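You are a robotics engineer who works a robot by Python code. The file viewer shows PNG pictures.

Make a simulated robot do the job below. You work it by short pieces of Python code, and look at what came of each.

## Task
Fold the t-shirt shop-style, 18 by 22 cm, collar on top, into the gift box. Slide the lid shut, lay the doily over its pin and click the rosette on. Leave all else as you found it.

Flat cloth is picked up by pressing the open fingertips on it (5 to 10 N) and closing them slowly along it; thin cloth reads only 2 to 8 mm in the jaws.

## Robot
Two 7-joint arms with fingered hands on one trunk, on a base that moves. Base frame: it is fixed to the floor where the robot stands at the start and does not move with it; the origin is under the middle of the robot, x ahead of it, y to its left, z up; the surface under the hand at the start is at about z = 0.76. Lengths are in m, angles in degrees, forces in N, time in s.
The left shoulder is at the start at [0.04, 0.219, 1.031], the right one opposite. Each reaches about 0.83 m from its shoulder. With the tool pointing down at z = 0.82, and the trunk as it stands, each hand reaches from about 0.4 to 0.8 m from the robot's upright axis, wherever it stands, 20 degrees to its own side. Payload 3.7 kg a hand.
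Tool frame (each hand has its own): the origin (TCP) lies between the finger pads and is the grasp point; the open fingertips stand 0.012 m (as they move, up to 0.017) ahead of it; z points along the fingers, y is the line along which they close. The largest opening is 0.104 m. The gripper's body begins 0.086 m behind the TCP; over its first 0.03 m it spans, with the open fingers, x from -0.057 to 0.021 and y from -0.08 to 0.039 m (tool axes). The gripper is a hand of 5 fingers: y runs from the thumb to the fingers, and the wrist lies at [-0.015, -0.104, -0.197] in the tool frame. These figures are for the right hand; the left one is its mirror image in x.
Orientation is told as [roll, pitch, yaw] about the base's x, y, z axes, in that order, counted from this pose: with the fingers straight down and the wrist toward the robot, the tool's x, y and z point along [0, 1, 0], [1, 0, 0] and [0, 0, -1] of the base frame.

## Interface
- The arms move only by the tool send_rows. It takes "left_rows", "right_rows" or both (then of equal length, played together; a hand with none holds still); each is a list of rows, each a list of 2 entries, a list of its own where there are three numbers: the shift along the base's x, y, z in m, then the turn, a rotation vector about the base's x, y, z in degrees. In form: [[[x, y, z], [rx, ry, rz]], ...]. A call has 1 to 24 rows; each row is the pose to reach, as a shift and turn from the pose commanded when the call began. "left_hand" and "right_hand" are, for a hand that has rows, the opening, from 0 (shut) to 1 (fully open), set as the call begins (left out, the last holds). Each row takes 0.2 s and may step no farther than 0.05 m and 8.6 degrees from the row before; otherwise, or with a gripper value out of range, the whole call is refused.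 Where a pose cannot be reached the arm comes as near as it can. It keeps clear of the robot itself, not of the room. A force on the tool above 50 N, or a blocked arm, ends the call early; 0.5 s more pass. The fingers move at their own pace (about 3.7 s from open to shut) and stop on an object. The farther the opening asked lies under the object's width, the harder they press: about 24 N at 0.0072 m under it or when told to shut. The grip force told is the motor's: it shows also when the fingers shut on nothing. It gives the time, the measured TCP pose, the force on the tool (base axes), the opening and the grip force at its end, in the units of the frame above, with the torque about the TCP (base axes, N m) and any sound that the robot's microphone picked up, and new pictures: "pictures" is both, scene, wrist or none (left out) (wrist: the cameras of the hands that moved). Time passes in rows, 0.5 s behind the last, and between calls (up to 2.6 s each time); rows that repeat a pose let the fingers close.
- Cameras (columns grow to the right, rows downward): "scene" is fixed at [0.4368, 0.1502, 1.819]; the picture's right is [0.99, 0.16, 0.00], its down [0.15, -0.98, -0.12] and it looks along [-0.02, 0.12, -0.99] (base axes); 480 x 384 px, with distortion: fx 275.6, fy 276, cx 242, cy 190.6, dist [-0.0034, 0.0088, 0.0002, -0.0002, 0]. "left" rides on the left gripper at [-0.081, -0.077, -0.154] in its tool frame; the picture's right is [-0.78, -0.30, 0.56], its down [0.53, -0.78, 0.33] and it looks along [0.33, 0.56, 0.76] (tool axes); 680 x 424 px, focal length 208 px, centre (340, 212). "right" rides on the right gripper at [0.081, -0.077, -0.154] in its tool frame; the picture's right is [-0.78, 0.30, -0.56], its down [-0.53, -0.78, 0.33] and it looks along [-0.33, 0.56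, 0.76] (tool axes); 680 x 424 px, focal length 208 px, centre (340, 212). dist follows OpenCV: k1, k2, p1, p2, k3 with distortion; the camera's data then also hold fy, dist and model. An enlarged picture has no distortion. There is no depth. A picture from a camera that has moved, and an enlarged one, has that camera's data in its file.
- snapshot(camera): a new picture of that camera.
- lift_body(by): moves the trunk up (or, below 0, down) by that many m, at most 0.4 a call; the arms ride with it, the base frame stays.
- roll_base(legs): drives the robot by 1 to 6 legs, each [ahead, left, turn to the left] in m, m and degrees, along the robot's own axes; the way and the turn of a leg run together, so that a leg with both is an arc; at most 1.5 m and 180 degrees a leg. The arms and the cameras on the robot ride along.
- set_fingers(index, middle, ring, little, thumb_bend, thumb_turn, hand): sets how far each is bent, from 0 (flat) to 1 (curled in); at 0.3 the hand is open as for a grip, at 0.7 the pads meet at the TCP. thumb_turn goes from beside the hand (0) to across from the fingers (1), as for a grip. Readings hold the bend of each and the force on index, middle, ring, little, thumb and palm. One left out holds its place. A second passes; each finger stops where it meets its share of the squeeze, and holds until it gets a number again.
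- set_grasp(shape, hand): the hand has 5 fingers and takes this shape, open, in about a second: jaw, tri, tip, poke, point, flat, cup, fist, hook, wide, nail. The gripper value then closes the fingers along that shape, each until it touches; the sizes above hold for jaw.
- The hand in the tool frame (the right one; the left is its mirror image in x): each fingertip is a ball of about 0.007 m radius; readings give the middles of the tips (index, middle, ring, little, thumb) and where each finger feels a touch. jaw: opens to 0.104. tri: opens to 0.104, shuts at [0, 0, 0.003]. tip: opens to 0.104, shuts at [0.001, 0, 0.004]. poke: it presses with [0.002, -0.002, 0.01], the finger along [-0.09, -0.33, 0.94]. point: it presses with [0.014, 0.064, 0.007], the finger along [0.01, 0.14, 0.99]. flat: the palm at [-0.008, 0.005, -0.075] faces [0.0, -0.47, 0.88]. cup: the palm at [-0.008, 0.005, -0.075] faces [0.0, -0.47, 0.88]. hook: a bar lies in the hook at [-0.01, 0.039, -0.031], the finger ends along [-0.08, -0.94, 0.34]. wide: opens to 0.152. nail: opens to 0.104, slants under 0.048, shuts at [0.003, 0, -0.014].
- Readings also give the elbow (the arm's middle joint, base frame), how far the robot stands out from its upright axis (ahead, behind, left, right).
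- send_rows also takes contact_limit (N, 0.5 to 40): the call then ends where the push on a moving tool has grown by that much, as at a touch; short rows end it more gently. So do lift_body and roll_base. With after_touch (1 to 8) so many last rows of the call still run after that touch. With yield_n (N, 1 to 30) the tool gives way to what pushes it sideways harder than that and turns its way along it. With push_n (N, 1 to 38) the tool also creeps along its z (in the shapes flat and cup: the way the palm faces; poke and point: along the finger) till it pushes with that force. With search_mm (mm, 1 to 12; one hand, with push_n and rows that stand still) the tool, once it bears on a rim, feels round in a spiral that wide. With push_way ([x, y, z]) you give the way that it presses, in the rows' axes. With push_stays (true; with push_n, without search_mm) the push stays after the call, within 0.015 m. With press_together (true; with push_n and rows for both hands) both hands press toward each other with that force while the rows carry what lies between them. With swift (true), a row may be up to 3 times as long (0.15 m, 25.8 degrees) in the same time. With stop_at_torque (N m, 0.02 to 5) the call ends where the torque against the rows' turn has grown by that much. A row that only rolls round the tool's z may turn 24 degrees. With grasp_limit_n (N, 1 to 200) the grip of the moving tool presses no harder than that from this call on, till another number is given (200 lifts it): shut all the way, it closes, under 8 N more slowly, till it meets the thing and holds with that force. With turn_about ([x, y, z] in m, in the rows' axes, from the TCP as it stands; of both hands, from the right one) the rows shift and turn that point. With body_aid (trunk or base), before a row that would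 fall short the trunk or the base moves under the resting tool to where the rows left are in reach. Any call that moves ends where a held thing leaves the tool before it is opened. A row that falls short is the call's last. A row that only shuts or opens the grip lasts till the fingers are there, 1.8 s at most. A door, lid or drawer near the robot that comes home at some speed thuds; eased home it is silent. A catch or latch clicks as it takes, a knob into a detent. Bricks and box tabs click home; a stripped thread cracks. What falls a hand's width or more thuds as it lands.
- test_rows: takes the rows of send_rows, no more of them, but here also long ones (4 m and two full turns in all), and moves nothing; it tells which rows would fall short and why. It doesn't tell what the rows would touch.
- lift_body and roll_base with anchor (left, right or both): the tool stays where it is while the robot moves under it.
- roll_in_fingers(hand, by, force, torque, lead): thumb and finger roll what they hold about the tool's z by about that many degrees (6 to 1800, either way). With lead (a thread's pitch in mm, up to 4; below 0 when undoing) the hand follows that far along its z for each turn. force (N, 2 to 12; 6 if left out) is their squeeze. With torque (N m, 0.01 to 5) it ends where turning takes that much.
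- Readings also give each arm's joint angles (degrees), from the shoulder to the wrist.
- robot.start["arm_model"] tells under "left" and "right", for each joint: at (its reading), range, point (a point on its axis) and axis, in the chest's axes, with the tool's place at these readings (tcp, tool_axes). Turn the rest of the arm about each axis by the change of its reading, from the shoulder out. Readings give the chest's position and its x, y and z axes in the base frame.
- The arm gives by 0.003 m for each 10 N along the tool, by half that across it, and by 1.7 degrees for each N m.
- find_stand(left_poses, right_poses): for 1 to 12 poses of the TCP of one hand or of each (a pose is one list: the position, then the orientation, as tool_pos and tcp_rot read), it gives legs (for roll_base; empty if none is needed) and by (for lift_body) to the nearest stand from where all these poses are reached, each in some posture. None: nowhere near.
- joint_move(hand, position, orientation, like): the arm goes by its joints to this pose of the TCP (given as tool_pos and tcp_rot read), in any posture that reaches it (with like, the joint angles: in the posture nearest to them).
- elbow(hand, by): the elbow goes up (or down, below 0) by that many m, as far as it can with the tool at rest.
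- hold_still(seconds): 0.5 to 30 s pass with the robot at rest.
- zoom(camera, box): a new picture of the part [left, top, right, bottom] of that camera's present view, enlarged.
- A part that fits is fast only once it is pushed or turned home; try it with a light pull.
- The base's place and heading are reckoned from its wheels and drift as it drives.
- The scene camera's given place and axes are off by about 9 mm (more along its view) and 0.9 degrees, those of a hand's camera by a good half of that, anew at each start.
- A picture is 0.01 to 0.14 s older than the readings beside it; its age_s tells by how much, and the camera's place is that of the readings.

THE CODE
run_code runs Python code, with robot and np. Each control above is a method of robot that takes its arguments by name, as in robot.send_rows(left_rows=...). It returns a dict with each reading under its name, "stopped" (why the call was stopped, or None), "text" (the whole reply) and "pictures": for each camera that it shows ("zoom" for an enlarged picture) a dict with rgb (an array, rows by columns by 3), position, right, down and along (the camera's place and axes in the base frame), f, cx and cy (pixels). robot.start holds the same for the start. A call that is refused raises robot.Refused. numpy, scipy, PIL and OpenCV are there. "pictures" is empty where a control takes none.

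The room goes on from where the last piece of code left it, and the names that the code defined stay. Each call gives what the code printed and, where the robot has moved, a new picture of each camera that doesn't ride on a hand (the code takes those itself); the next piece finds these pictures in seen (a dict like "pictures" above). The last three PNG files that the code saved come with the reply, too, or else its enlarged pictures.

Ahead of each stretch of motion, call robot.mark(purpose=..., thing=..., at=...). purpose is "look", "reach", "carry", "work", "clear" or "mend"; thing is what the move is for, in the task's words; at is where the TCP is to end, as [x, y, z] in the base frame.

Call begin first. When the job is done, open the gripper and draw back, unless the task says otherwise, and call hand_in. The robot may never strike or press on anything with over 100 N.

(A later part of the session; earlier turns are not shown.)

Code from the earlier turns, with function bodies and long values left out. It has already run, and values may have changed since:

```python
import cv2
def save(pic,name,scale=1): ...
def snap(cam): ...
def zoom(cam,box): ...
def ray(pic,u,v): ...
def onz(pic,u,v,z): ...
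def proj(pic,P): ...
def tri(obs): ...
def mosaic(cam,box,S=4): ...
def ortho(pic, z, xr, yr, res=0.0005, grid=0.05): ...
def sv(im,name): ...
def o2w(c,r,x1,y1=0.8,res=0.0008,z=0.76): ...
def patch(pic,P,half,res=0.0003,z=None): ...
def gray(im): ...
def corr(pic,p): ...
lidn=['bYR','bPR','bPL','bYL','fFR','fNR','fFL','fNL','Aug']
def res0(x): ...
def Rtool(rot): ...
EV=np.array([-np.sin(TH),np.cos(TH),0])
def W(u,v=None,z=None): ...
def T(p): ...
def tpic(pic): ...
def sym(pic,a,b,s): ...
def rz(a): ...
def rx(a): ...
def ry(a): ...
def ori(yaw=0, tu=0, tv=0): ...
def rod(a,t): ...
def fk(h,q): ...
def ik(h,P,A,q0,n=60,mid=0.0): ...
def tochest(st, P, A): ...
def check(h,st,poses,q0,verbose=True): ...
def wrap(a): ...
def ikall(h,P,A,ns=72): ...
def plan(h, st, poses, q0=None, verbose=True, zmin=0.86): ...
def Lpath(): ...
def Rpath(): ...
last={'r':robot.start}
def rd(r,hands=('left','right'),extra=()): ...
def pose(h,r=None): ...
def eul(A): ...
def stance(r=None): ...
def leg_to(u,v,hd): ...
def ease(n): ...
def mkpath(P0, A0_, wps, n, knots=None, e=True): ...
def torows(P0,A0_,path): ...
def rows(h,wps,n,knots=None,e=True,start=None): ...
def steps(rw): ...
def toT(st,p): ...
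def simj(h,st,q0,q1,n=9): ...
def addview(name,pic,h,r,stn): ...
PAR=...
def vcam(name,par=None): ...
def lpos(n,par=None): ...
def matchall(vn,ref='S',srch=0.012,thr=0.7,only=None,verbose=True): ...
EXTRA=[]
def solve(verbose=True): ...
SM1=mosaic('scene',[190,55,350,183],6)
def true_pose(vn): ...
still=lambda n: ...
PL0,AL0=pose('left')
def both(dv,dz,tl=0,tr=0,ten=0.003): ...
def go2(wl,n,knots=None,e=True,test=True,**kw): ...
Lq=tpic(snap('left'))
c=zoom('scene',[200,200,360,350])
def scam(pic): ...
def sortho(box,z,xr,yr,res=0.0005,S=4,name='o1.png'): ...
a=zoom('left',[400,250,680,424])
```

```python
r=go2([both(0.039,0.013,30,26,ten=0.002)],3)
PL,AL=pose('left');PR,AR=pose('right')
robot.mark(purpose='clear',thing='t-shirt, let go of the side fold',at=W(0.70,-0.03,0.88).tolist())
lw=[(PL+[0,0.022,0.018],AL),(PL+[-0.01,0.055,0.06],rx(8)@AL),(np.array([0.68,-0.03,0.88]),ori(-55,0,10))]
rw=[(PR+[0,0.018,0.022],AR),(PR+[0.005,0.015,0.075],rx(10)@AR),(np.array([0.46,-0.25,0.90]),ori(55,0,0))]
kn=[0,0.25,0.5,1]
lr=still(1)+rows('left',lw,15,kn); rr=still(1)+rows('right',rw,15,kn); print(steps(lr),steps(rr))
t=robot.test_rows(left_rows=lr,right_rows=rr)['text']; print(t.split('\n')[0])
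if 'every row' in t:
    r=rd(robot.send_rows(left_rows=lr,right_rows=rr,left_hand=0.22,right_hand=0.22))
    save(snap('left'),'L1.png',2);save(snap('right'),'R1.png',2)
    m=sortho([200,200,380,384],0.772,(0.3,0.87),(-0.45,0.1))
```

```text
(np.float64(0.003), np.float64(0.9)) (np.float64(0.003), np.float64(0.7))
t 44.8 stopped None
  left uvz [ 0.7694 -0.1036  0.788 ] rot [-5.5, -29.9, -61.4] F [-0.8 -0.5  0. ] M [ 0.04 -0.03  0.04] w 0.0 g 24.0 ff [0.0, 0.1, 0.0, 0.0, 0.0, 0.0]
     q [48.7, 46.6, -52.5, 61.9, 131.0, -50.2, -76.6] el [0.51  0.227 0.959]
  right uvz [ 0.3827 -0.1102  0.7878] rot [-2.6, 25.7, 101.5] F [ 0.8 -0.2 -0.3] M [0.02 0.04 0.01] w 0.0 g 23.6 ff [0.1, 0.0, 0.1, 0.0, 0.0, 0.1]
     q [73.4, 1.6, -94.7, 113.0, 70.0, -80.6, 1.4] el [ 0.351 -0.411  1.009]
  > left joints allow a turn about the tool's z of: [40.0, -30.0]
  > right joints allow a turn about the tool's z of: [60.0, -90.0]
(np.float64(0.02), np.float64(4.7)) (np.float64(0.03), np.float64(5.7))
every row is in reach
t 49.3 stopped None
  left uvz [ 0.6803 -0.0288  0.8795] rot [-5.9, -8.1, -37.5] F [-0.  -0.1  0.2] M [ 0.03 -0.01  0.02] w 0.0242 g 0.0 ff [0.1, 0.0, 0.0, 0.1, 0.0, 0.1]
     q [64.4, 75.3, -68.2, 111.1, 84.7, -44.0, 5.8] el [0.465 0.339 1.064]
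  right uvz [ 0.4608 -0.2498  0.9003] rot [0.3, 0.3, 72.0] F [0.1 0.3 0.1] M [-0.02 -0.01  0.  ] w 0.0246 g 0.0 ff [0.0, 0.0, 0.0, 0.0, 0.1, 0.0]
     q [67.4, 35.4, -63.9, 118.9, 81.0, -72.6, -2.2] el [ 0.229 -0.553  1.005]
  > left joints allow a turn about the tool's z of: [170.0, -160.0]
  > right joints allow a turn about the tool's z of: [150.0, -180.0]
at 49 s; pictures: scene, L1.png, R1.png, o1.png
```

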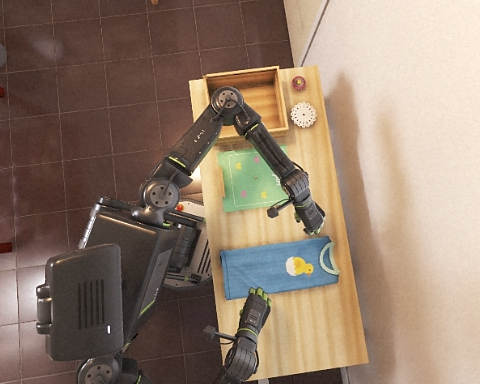

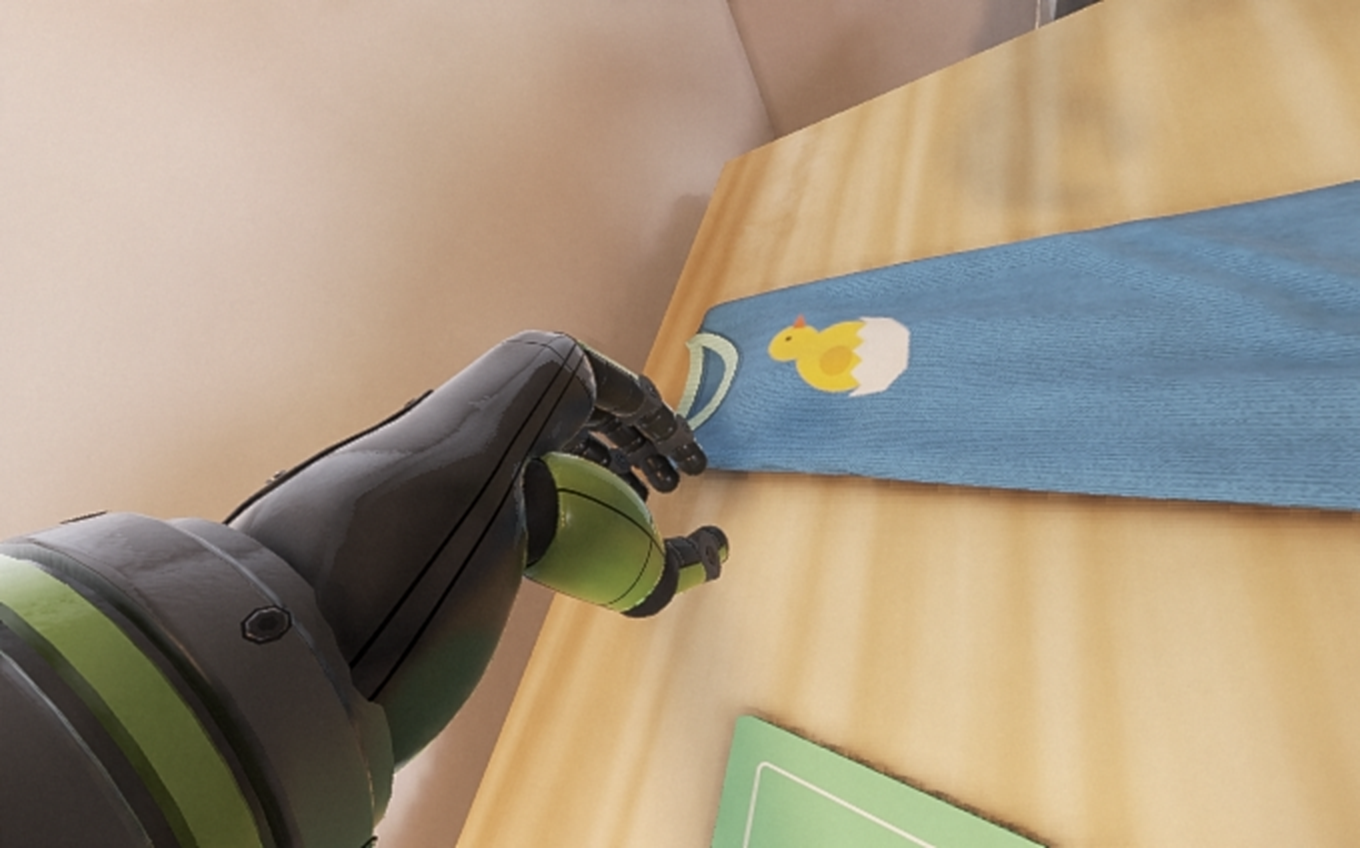

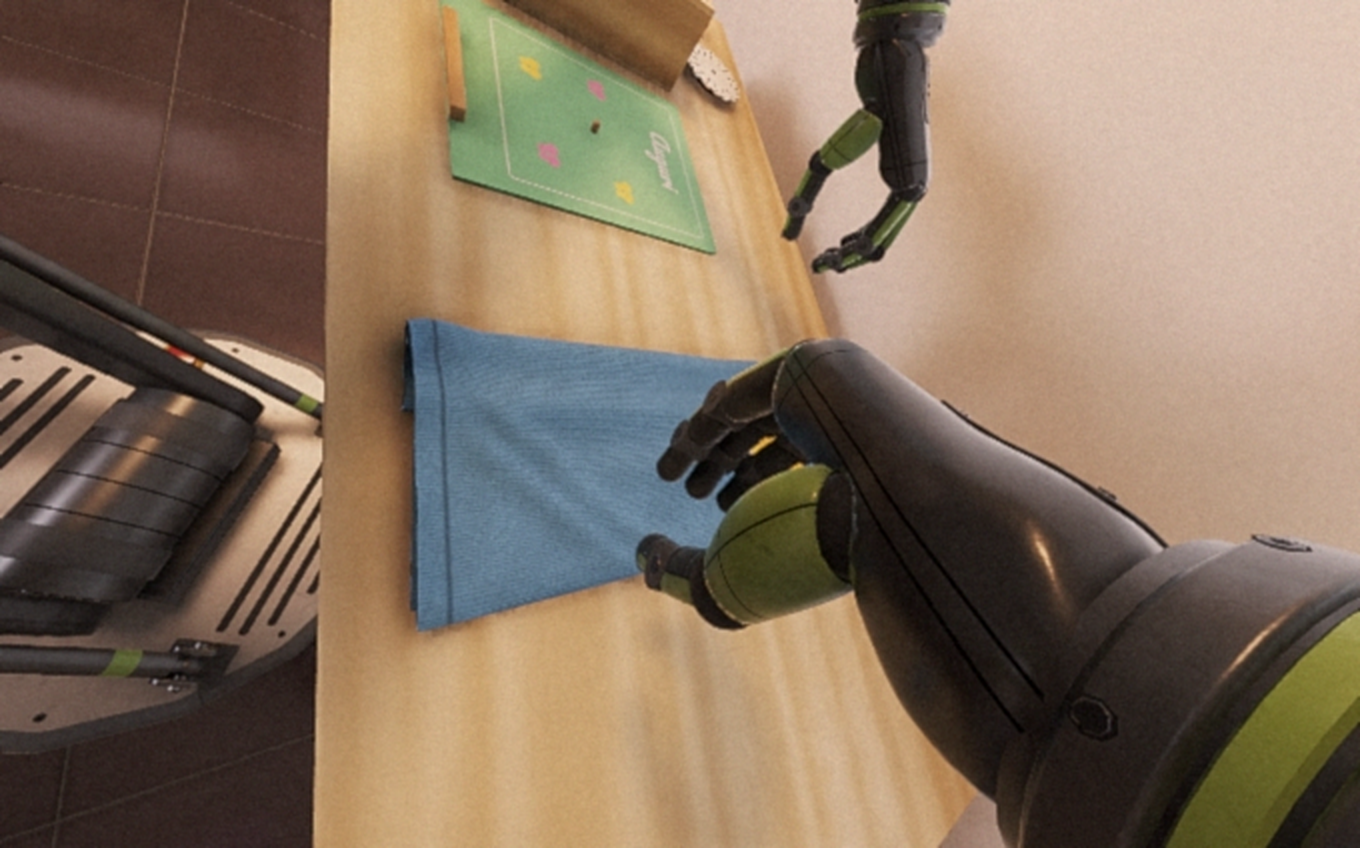

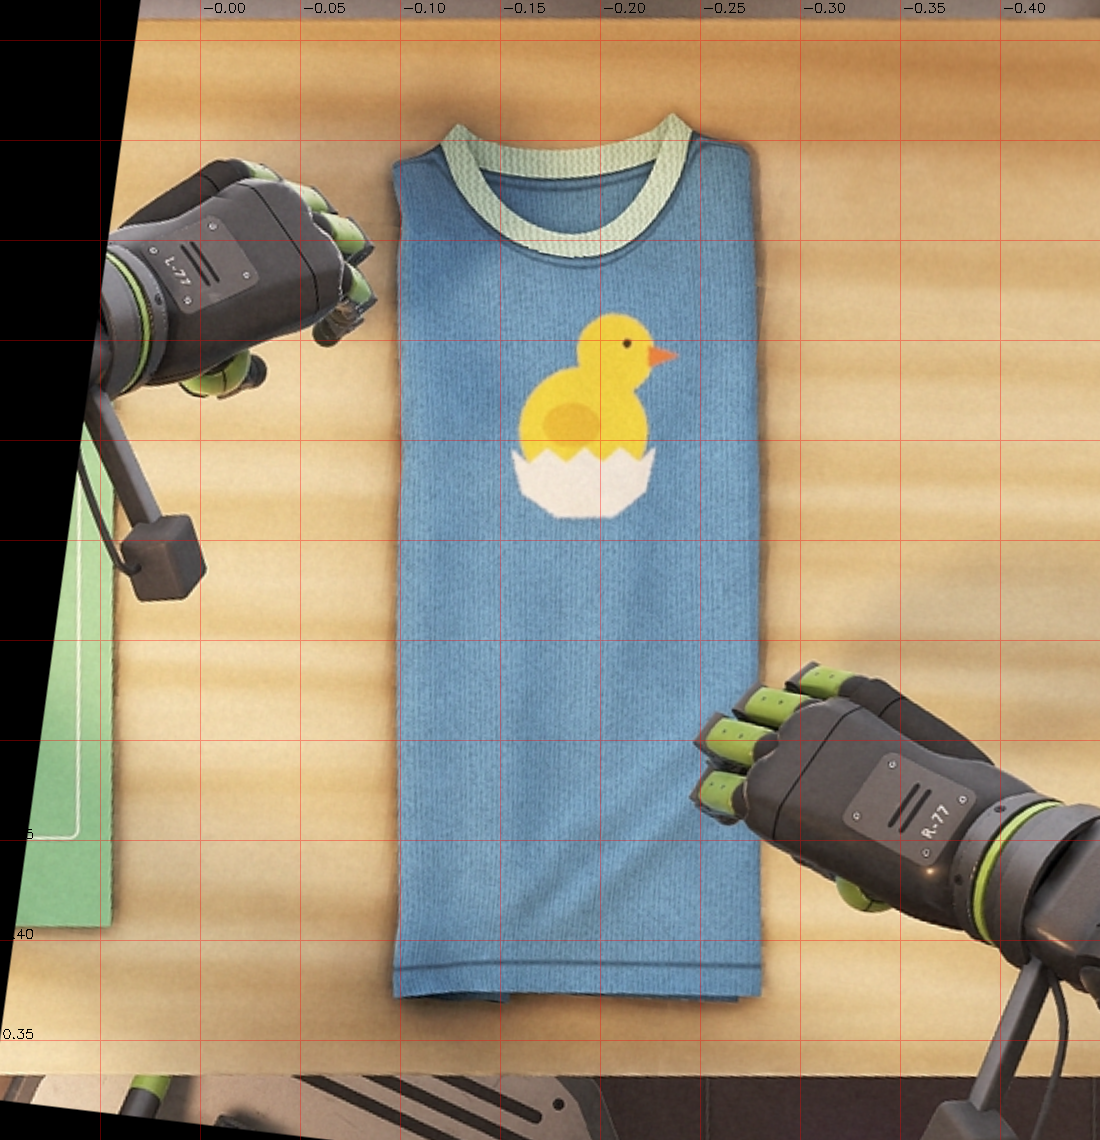

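```python
r4=last['r']
RM4=mosaic('right',[170,0,510,212],4); addview('R4',RM4,'right',r4,1); matchall('R4',only=lidn,thr=0.75)
LM4=mosaic('left',[340,318,680,424],4); addview('L4',LM4,'left',r4,1); matchall('L4',only=lidn,thr=0.75)
solve(False); print({k:np.round(PAR[k]*1000,1) for k in('S','left','right','zl','zs','d1','e_L4','e_R4')})
# side profile of the left hand, drawn in its tool y-z plane
P,A=true_pose('L4'); cam=vcam('R4'); res=0.0003
ys=np.arange(-0.12,0.10,res); zs=np.arange(-0.2,0.03,res); Zg,Yg=np.meshgrid(zs,ys,indexing='ij')
Q=P+Yg[...,None]*A[:,1]+Zg[...,None]*A[:,2]-0.005*A[:,0]-cam['position']; a_=Q@cam['along']
im=cv2.remap(cam['rgb'],(cam['cx']+cam['f']*(Q@cam['right'])/a_).astype(np.float32),(cam['cy']+cam['f']*(Q@cam['down'])/a_).astype(np.float32),cv2.INTER_LINEAR)
for y in np.arange(-0.12,0.1,0.02):
    c=int((y+0.12)/res); cv2.line(im,(c,0),(c,im.shape[0]),(255,0,0),1); cv2.putText(im,'%.2f'%y,(c+2,12),0,0.4,(0,0,0),1)
for z in np.arange(-0.2,0.03,0.02):
    c=int((z+0.2)/res); cv2.line(im,(0,c),(im.shape[1],c),(255,0,0),1); cv2.putText(im,'%.2f'%z,(2,c-2),0,0.4,(0,0,0),1)
sv(im,'o1.png'); print('view dir in tool',A.T@(P-cam['position']))
SB=scam(SM1)
sv(np.hstack([ortho(SB,0.862,(0.37,0.70),(0.28,0.58),0.0004),ortho(vcam('L0'),0.862,(0.37,0.70),(0.28,0.58),0.0004)]),'o2.png')
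```

```text
R4 [('bYR', 0.96, [-0.0, 1.8]), ('bPR', 0.96, [-0.5, 1.5]), ('bPL', 0.97, [-0.0, 2.0]), ('bYL', 0.97, [-0.5, 1.5]), ('fFR', 0.9, [0.5, 1.5]), ('fNR', 0.88, [-0.5, 0.5]), ('fFL', 0.84, [0.8, 2.8]), ('Aug', 0.95, [0.5, 2.3])]
L4 [('fFR', 0.95, [1.8, 3.3])]
{'S': array([  1.1,  -4.4,  14.2, -16.3,  -6.5,   4.6]), 'left': array([ 0.9,  2.9,  2.7, -0.1,  4.1,  3.7]), 'right': array([-2. ,  6.5,  3.6, -2.5, -0. , -4.1]), 'zl': array([767.7]), 'zs': array([765.7]), 'd1': array([ 0.5,  0.2, -9.6]), 'e_L4': array([-1. , -2. , -0.7, -0.8,  0.3,  0.4]), 'e_R4': array([ 0.5,  0.1, -0.3, -0.7,  1.4, -0.6])}
view dir in tool [ 0.4114 -0.0248  0.1291]
at 49 s; pictures: o1.png, o2.png
```

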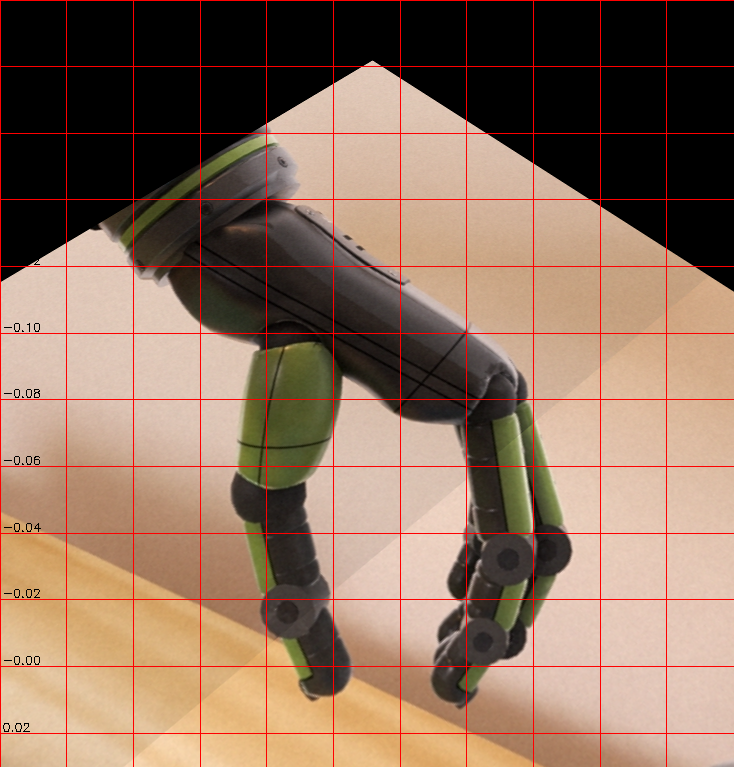

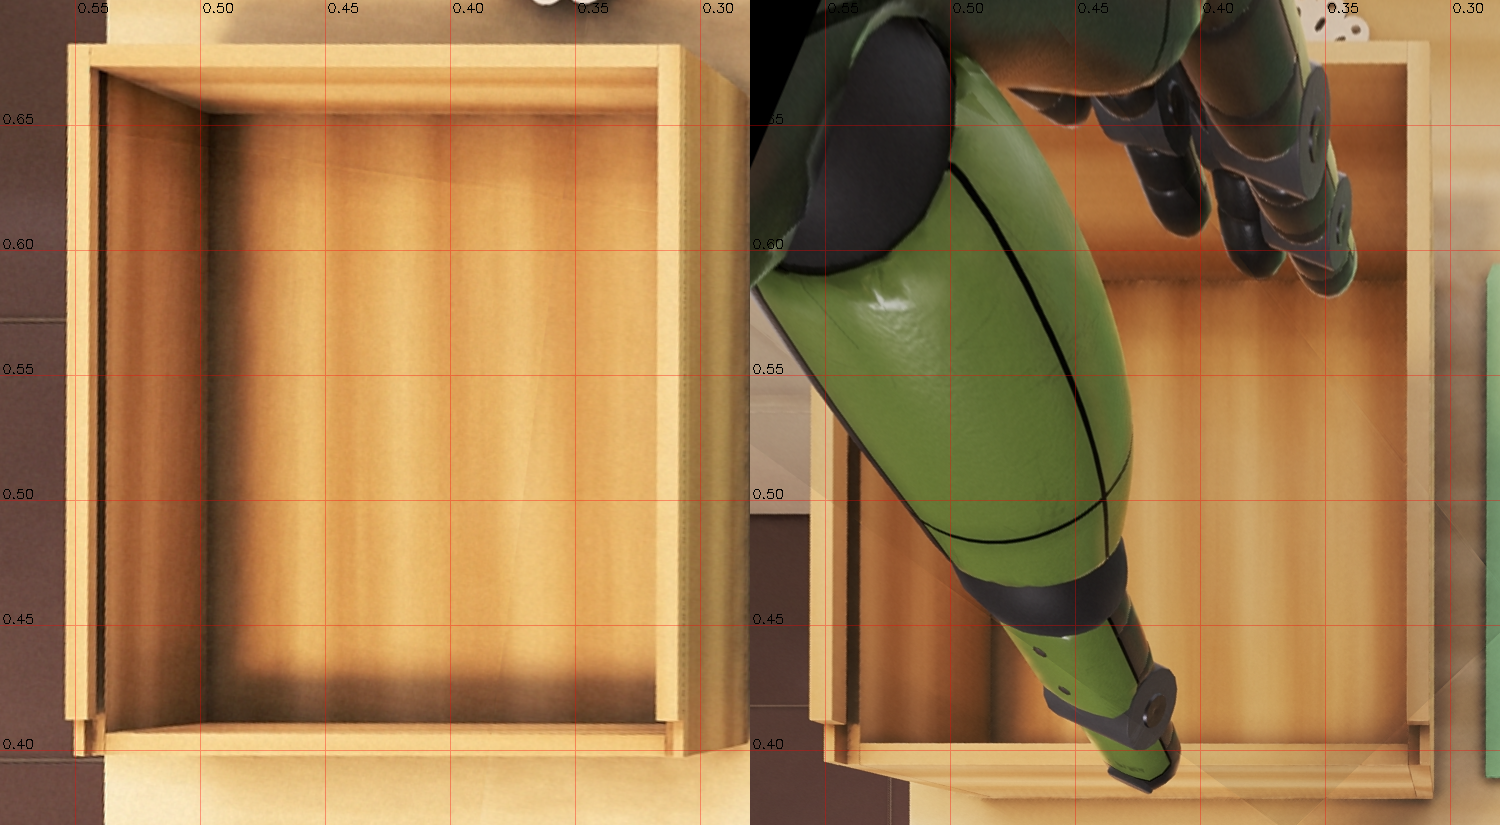

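```python
AL=ori(-29,-1,4); AR=ori(29,-1,-4)
PLm=np.array([0.587,-0.1235,0.797]); PRm=np.array([0.5865,-0.243,0.798])
lr=rows('left',[(PLm+[0.015,0.02,0.035],ori(-33,-1,5)),(PLm,AL)],11); rr=rows('right',[(PRm+[-0.02,-0.008,0.04],ori(35,-1,-3)),(PRm,AR)],11)
t=robot.test_rows(left_rows=lr,right_rows=rr)['text']; print(t.split('\n')[0],steps(lr),steps(rr))
if 'every row' in t:
    robot.mark(purpose='reach',thing='t-shirt, middle line for the cross fold',at=W(0.587,-0.1235,0.776).tolist())
    r=rd(robot.send_rows(left_rows=lr,right_rows=rr,left_hand=0.42,right_hand=0.42))
    r5=r; L5=tpic(snap('left')); R5=tpic(snap('right'))
    save(L5,'L1.png',2);save(R5,'R1.png',2)
    c=zoom('scene',[200,200,360,350]); save(c,'zc.png',2.5)
```

```text
every row is in reach (np.float64(0.018), np.float64(3.5)) (np.float64(0.019), np.float64(3.1))
t 51.9 stopped None
  left uvz [ 0.5866 -0.1251  0.7978] rot [-3.1, -2.9, -12.2] F [-0.  -0.1  0.4] M [0.02 0.   0.02] w 0.0435 g 0.1 ff [0.0, 0.1, 0.0, 0.1, 0.0, 0.1]
     q [56.4, 52.2, -75.9, 127.5, 29.2, -75.1, 73.4] el [0.516 0.246 0.989]
  right uvz [ 0.5853 -0.2433  0.7973] rot [3.2, -2.8, 45.7] F [ 0.   0.  -0.1] M [-0.01 -0.02 -0.01] w 0.0439 g 0.0 ff [0.0, 0.0, 0.1, 0.0, 0.1, 0.0]
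     q [58.5, 22.2, -69.0, 95.5, 55.5, -60.1, 14.0] el [ 0.264 -0.497  0.95 ]
  > left joints allow a turn about the tool's z of: [230.0, -100.0]
  > right joints allow a turn about the tool's z of: [170.0, -110.0]
at 52 s; pictures: scene, L1.png, R1.png, zc.png
```

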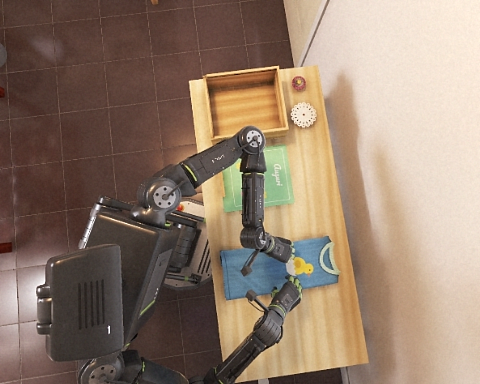

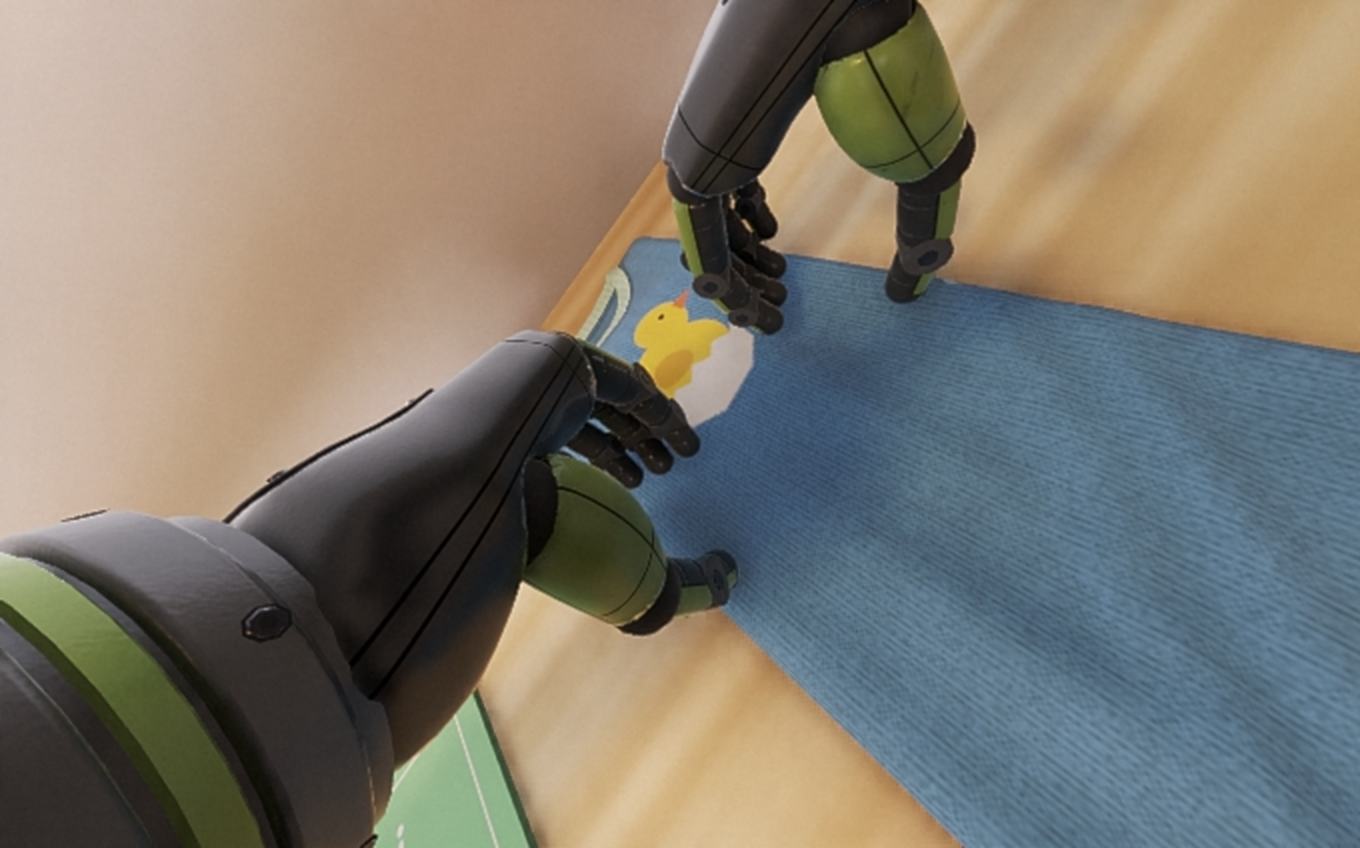

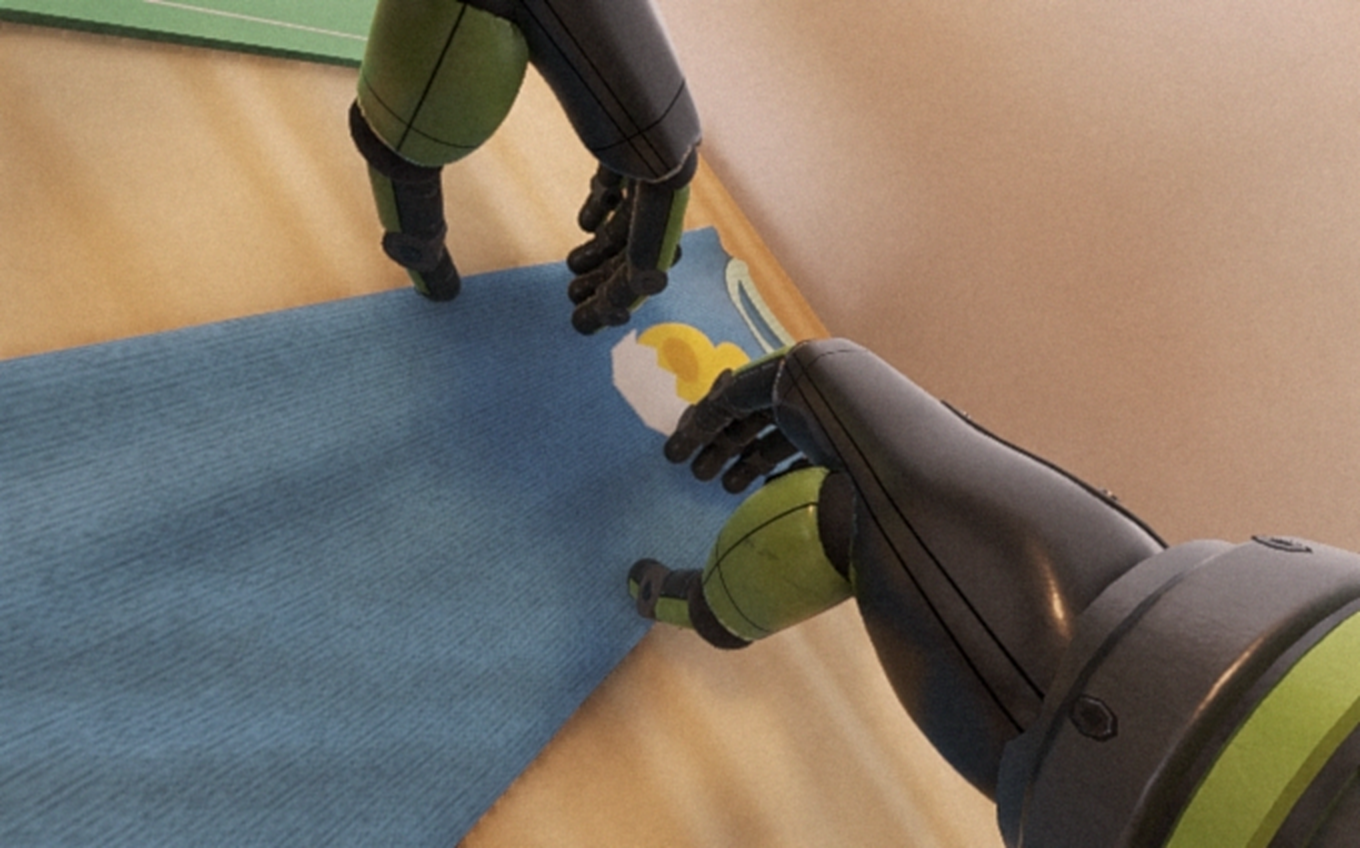

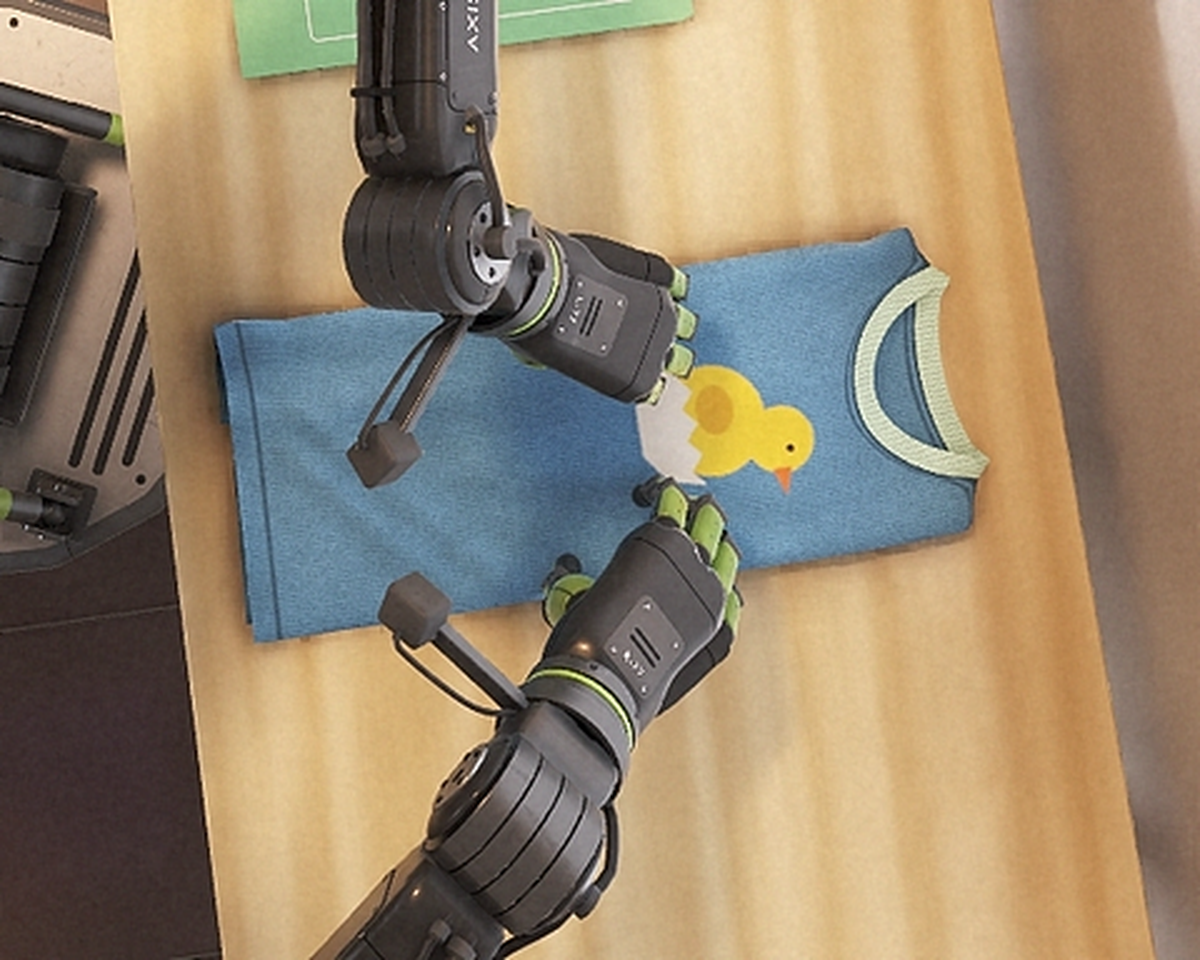

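```python
PL,AL=pose('left');PR,AR=pose('right')
def desc(h,P,A,n1,depth,step=0.004):
    P0,A_=pose(h); path=mkpath(P0,A_,[(P,A)],n1,e=False)
    path+=[(P-[0,0,step*(i+1)],A) for i in range(int(round(depth/step)))]
    return torows(P0,A_,path)
lr=desc('left',np.array([0.587,-0.1245,0.786]),ori(-23,-1,4),3,0.016); rr=desc('right',np.array([0.5865,-0.243,0.787]),ori(23,-1,-4),3,0.016)
t=robot.test_rows(left_rows=lr,right_rows=rr)['text']; print(t.split('\n')[0])
if 'every row' in t:
    r=rd(robot.send_rows(left_rows=lr,right_rows=rr,contact_limit=3))
    r=rd(robot.send_rows(left_rows=still(4),right_rows=still(4),push_n=7.5))
    print(r['left_fingertips'],r['right_fingertips'])
    if abs(r['left_contact_force'][2]-7.5)<3 and abs(r['right_contact_force'][2]-7.5)<3:
        robot.mark(purpose='work',thing='t-shirt, pinch up the cross fold',at=W(0.587,-0.121,0.776).tolist())
        n=7
        lr=[[(EV*0.003*(i+1)/n).tolist(),[0,0,0]] for i in range(n)]; rr=[[(-EV*0.003*(i+1)/n).tolist(),[0,0,0]] for i in range(n)]
        r=rd(robot.send_rows(left_rows=lr+[lr[-1]]*2,right_rows=rr+[rr[-1]]*2,left_hand=0,right_hand=0,push_n=7.5))
    save(snap('left'),'L1.png',2);save(snap('right'),'R1.png',2)
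    c=zoom('scene',[200,200,360,350]); save(c,'zc.png',2.5)
```

```text
every row is in reach
t 53.9 stopped stopped in row 7 (right hand): the force on the tool changed by as much as was asked; the commanded pose now lies on the row's line, as far along as the tool got
  left uvz [ 0.5873 -0.1236  0.7764] rot [-3.0, -2.5, -6.0] F [-0.2  0.2  0.8] M [-0.02 -0.    0.01] w 0.0437 g 0.1 ff [0.1, 0.1, 0.0, 0.0, 0.1, 0.0]
     q [54.3, 49.7, -77.7, 125.7, 24.5, -78.7, 79.9] el [0.515 0.236 0.976]
  right uvz [ 0.5872 -0.2423  0.7791] rot [3.2, -2.7, 40.0] F [-0.2 -0.3  1.5] M [-0.01  0.    0.  ] w 0.0444 g 0.1 ff [0.1, 0.0, 0.1, 0.0, 0.0, 0.0]
     q [55.9, 21.3, -69.4, 95.5, 48.5, -60.1, 21.2] el [ 0.261 -0.489  0.937]
  > left joints allow a turn about the tool's z of: [240.0, -90.0]
  > right joints allow a turn about the tool's z of: [90.0, -110.0]
  > stopped in row 7 (right hand): the force on the tool changed by as much as was asked; the commanded pose now lies on the row's line, as far along as the tool got
t 55.2 stopped None
  left uvz [ 0.5867 -0.1249  0.7748] rot [-3.0, -2.4, -6.0] F [0.1 1.6 9.3] M [ 0.13  0.22 -0.03] w 0.0432 g 0.1 ff [0.0, 0.1, 0.0, 0.0, 0.1, 0.0]
     q [54.1, 49.4, -77.6, 125.1, 24.5, -78.4, 79.7] el [0.516 0.234 0.975]
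  right uvz [ 0.5872 -0.2422  0.7787] rot [3.2, -2.7, 40.0] F [-0.7 -1.   8.4] M [-0.1   0.2   0.01] w 0.0405 g 0.0 ff [0.0, 0.0, 0.0, 0.0, 0.0, 0.0]
     q [55.9, 21.1, -69.4, 95.1, 48.6, -60.0, 20.9] el [ 0.261 -0.488  0.937]
  > left joints allow a turn about the tool's z of: [240.0, -90.0]
  > right joints allow a turn about the tool's z of: [90.0, -110.0]
[[-0.0054, 0.0291, 0.0041], [0.0115, 0.0292, 0.0028], [0.0282, 0.0293, 0.0001], [0.0421, 0.0318, -0.0115], [0.0013, -0.0299, 0.0036]] [[0.0065, 0.0287, 0.0043], [-0.0112, 0.028, 0.0034], [-0.0275, 0.0297, 0.0002], [-0.042, 0.0315, -0.0115], [0.0002, -0.0303, 0.0039]]
t 59.5 stopped None
  left uvz [ 0.5864 -0.1246  0.7748] rot [-3.3, -3.0, -6.2] F [-0.2 -4.7  8.2] M [-0.01 -0.04  0.  ] w 0.0 g 23.7 ff [0.0, 0.0, 0.0, 0.1, 0.1, 0.0]
     q [53.6, 49.8, -77.6, 125.5, 23.6, -77.8, 80.0] el [0.514 0.238 0.974]
  right uvz [ 0.5866 -0.242   0.7783] rot [3.5, -3.1, 40.2] F [-0.9  5.1  7.7] M [ 0.02 -0.01  0.02] w 0.0 g 24.0 ff [0.0, 0.0, 0.0, 0.0, 0.0, 0.1]
     q [55.6, 21.4, -69.2, 95.3, 48.7, -59.3, 20.6] el [ 0.259 -0.49   0.936]
  > left joints allow a turn about the tool's z of: [240.0, -90.0]
  > right joints allow a turn about the tool's z of: [160.0, -110.0]
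at 60 s; pictures: scene, L1.png, R1.png, zc.png
```

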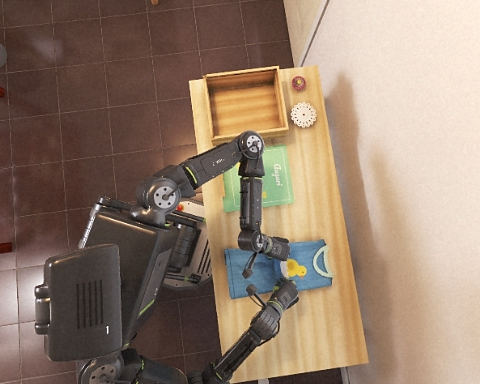

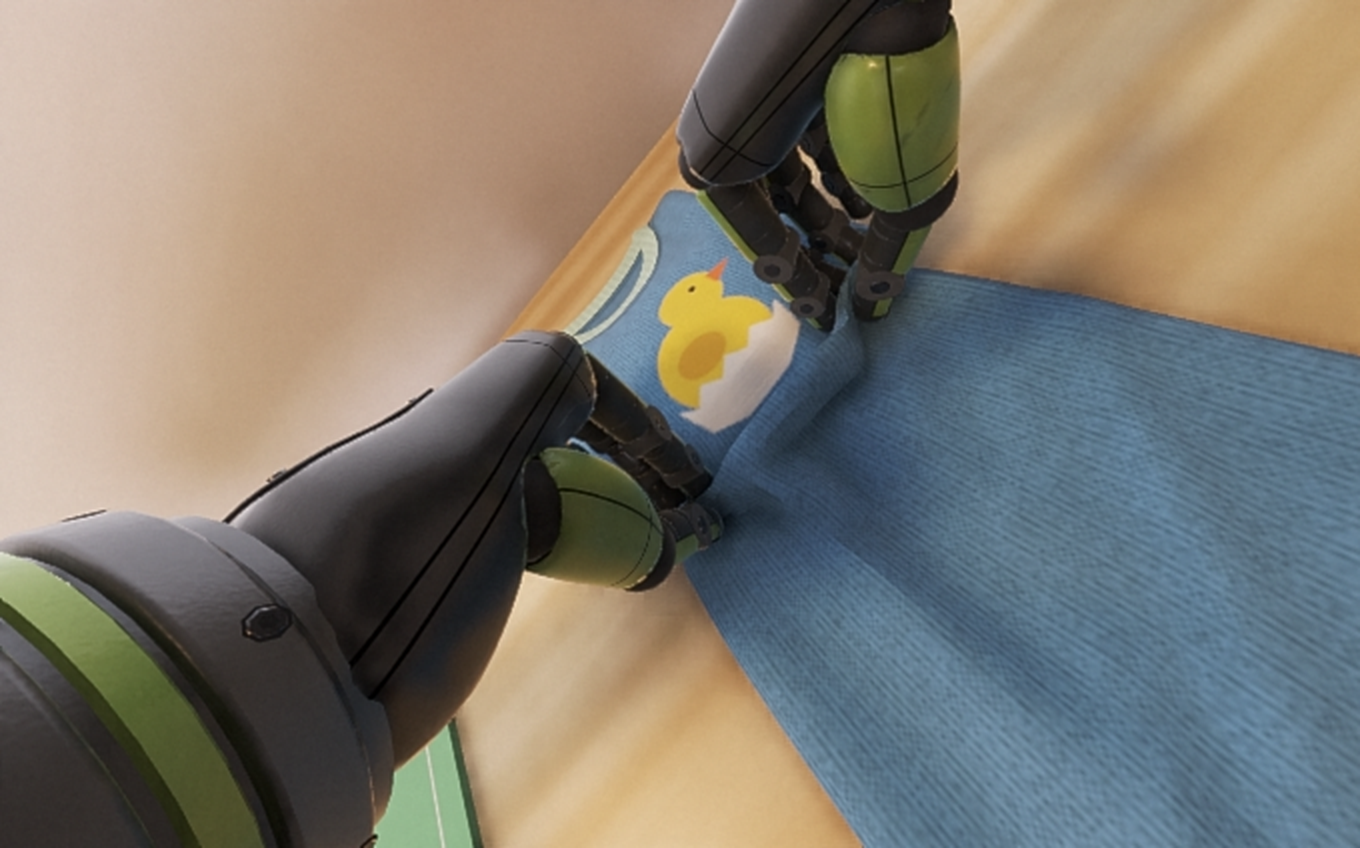

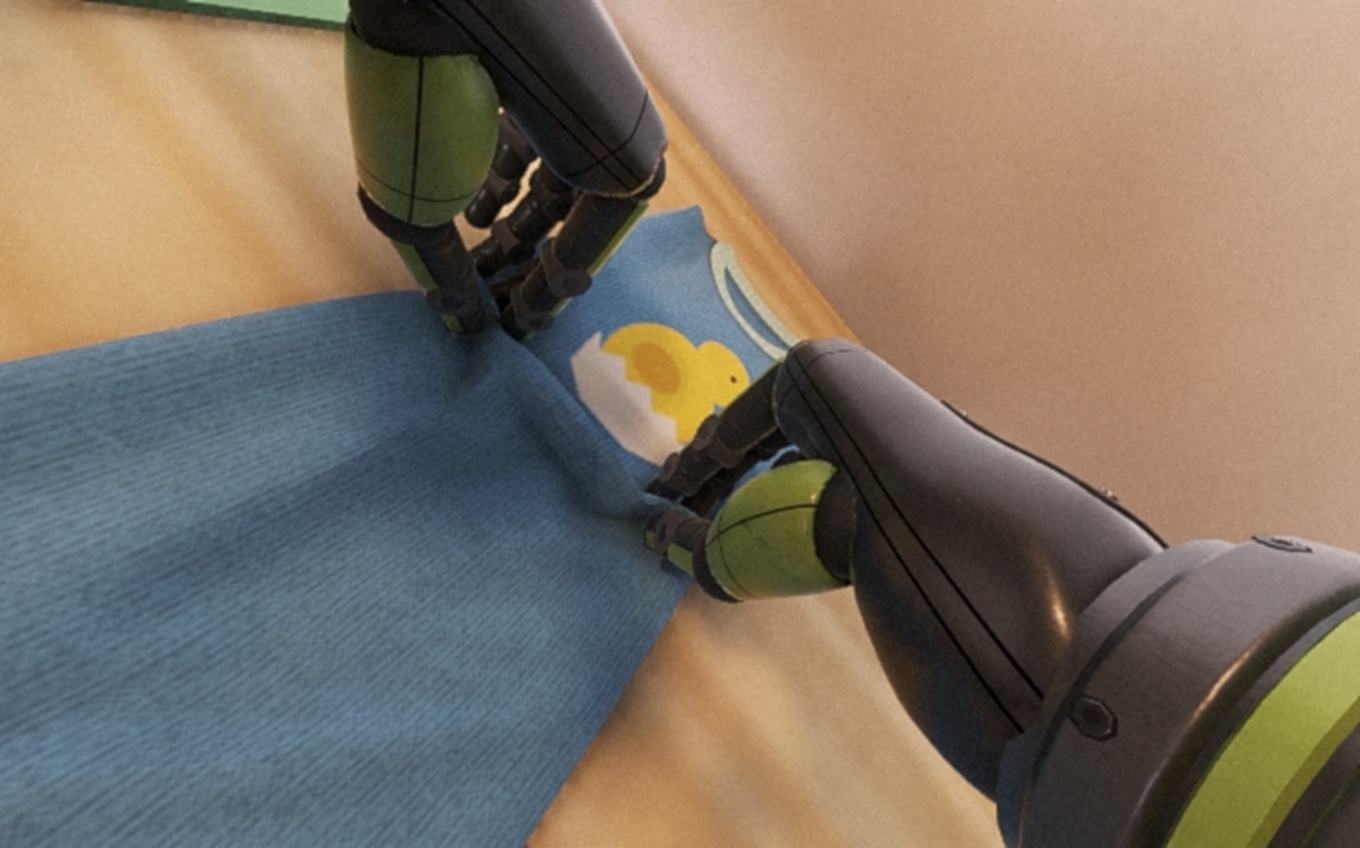

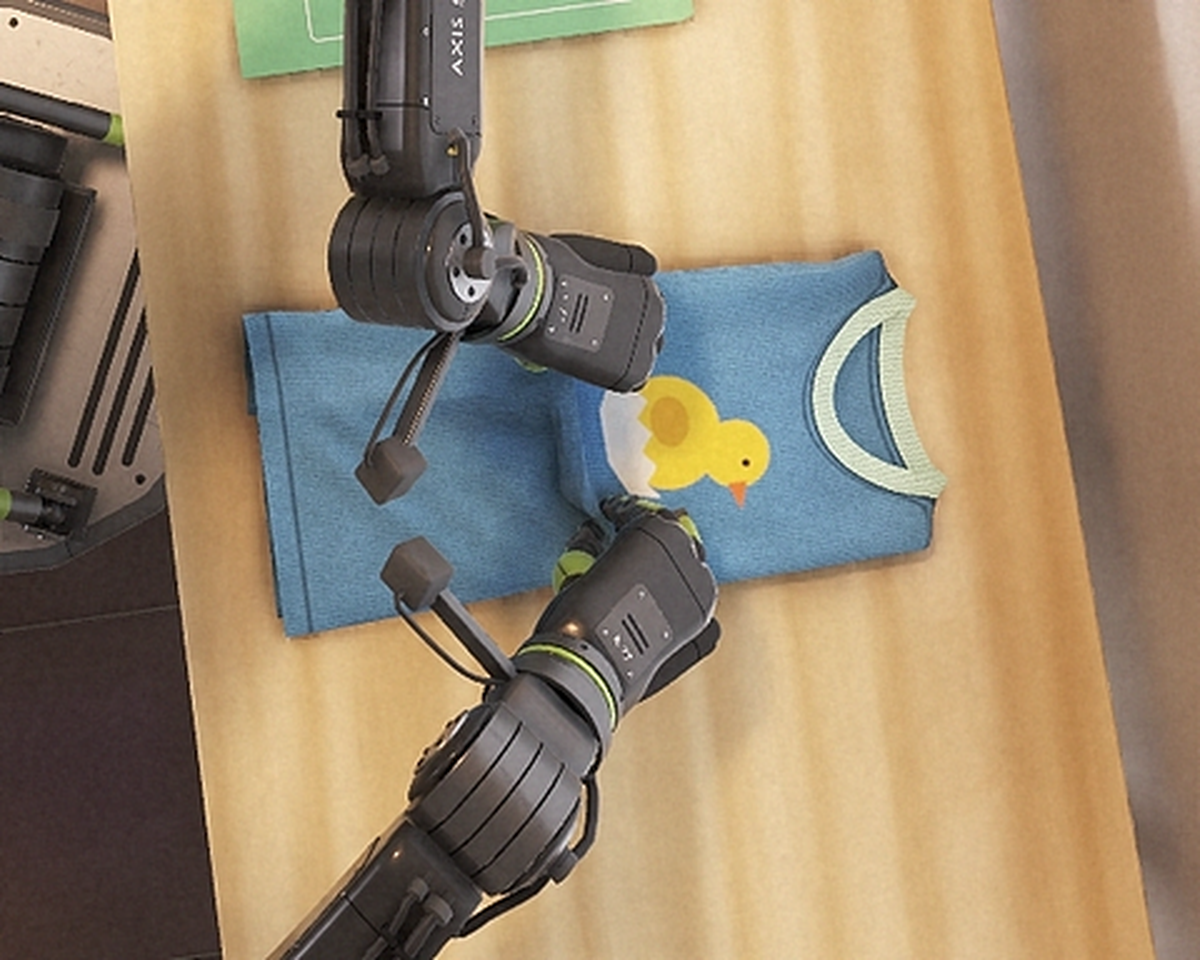

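```python
PL1,AL1=pose('left');PR1,AR1=pose('right')
robot.mark(purpose='work',thing='t-shirt, lift the cross fold',at=W(PL1+[0,0,0.26]).tolist())
wl=[((PL1+[0,-0.0025,0.012],AL1),(PR1+[0,0.0025,0.012],AR1)),((PL1+[0,-0.003,0.13],AL1),(PR1+[0,0.003,0.1265],AR1))]
r=go2(wl,11,knots=[0,0.17,1])
save(snap('left'),'L1.png',2);save(snap('right'),'R1.png',2)
c=zoom('scene',[200,200,360,350]); save(c,'zc.png',2.5)
```

```text
(np.float64(0.017), np.float64(0.0)) (np.float64(0.016), np.float64(0.0))
t 62.2 stopped None
  left uvz [ 0.5875 -0.1242  0.8997] rot [-3.0, -2.4, -5.9] F [ 0.  -1.9 -0.2] M [-0.03 -0.03  0.01] w 0.0 g 24.1 ff [0.1, 0.0, 0.0, 0.1, 0.0, 0.0]
     q [68.2, 49.5, -67.3, 131.9, 44.8, -92.3, 76.2] el [0.539 0.225 1.027]
  right uvz [ 0.5873 -0.242   0.8999] rot [3.3, -2.8, 40.1] F [-0.1  2.  -0.3] M [ 0.02 -0.02  0.  ] w 0.0 g 23.4 ff [0.0, 0.0, 0.1, 0.0, 0.1, 0.0]
     q [66.9, 20.3, -62.5, 100.8, 57.9, -73.6, 24.0] el [ 0.288 -0.498  0.991]
  > left joints allow a turn about the tool's z of: [240.0, -90.0]
  > right joints allow a turn about the tool's z of: [170.0, -120.0]
at 62 s; pictures: scene, L1.png, R1.png, zc.png
```

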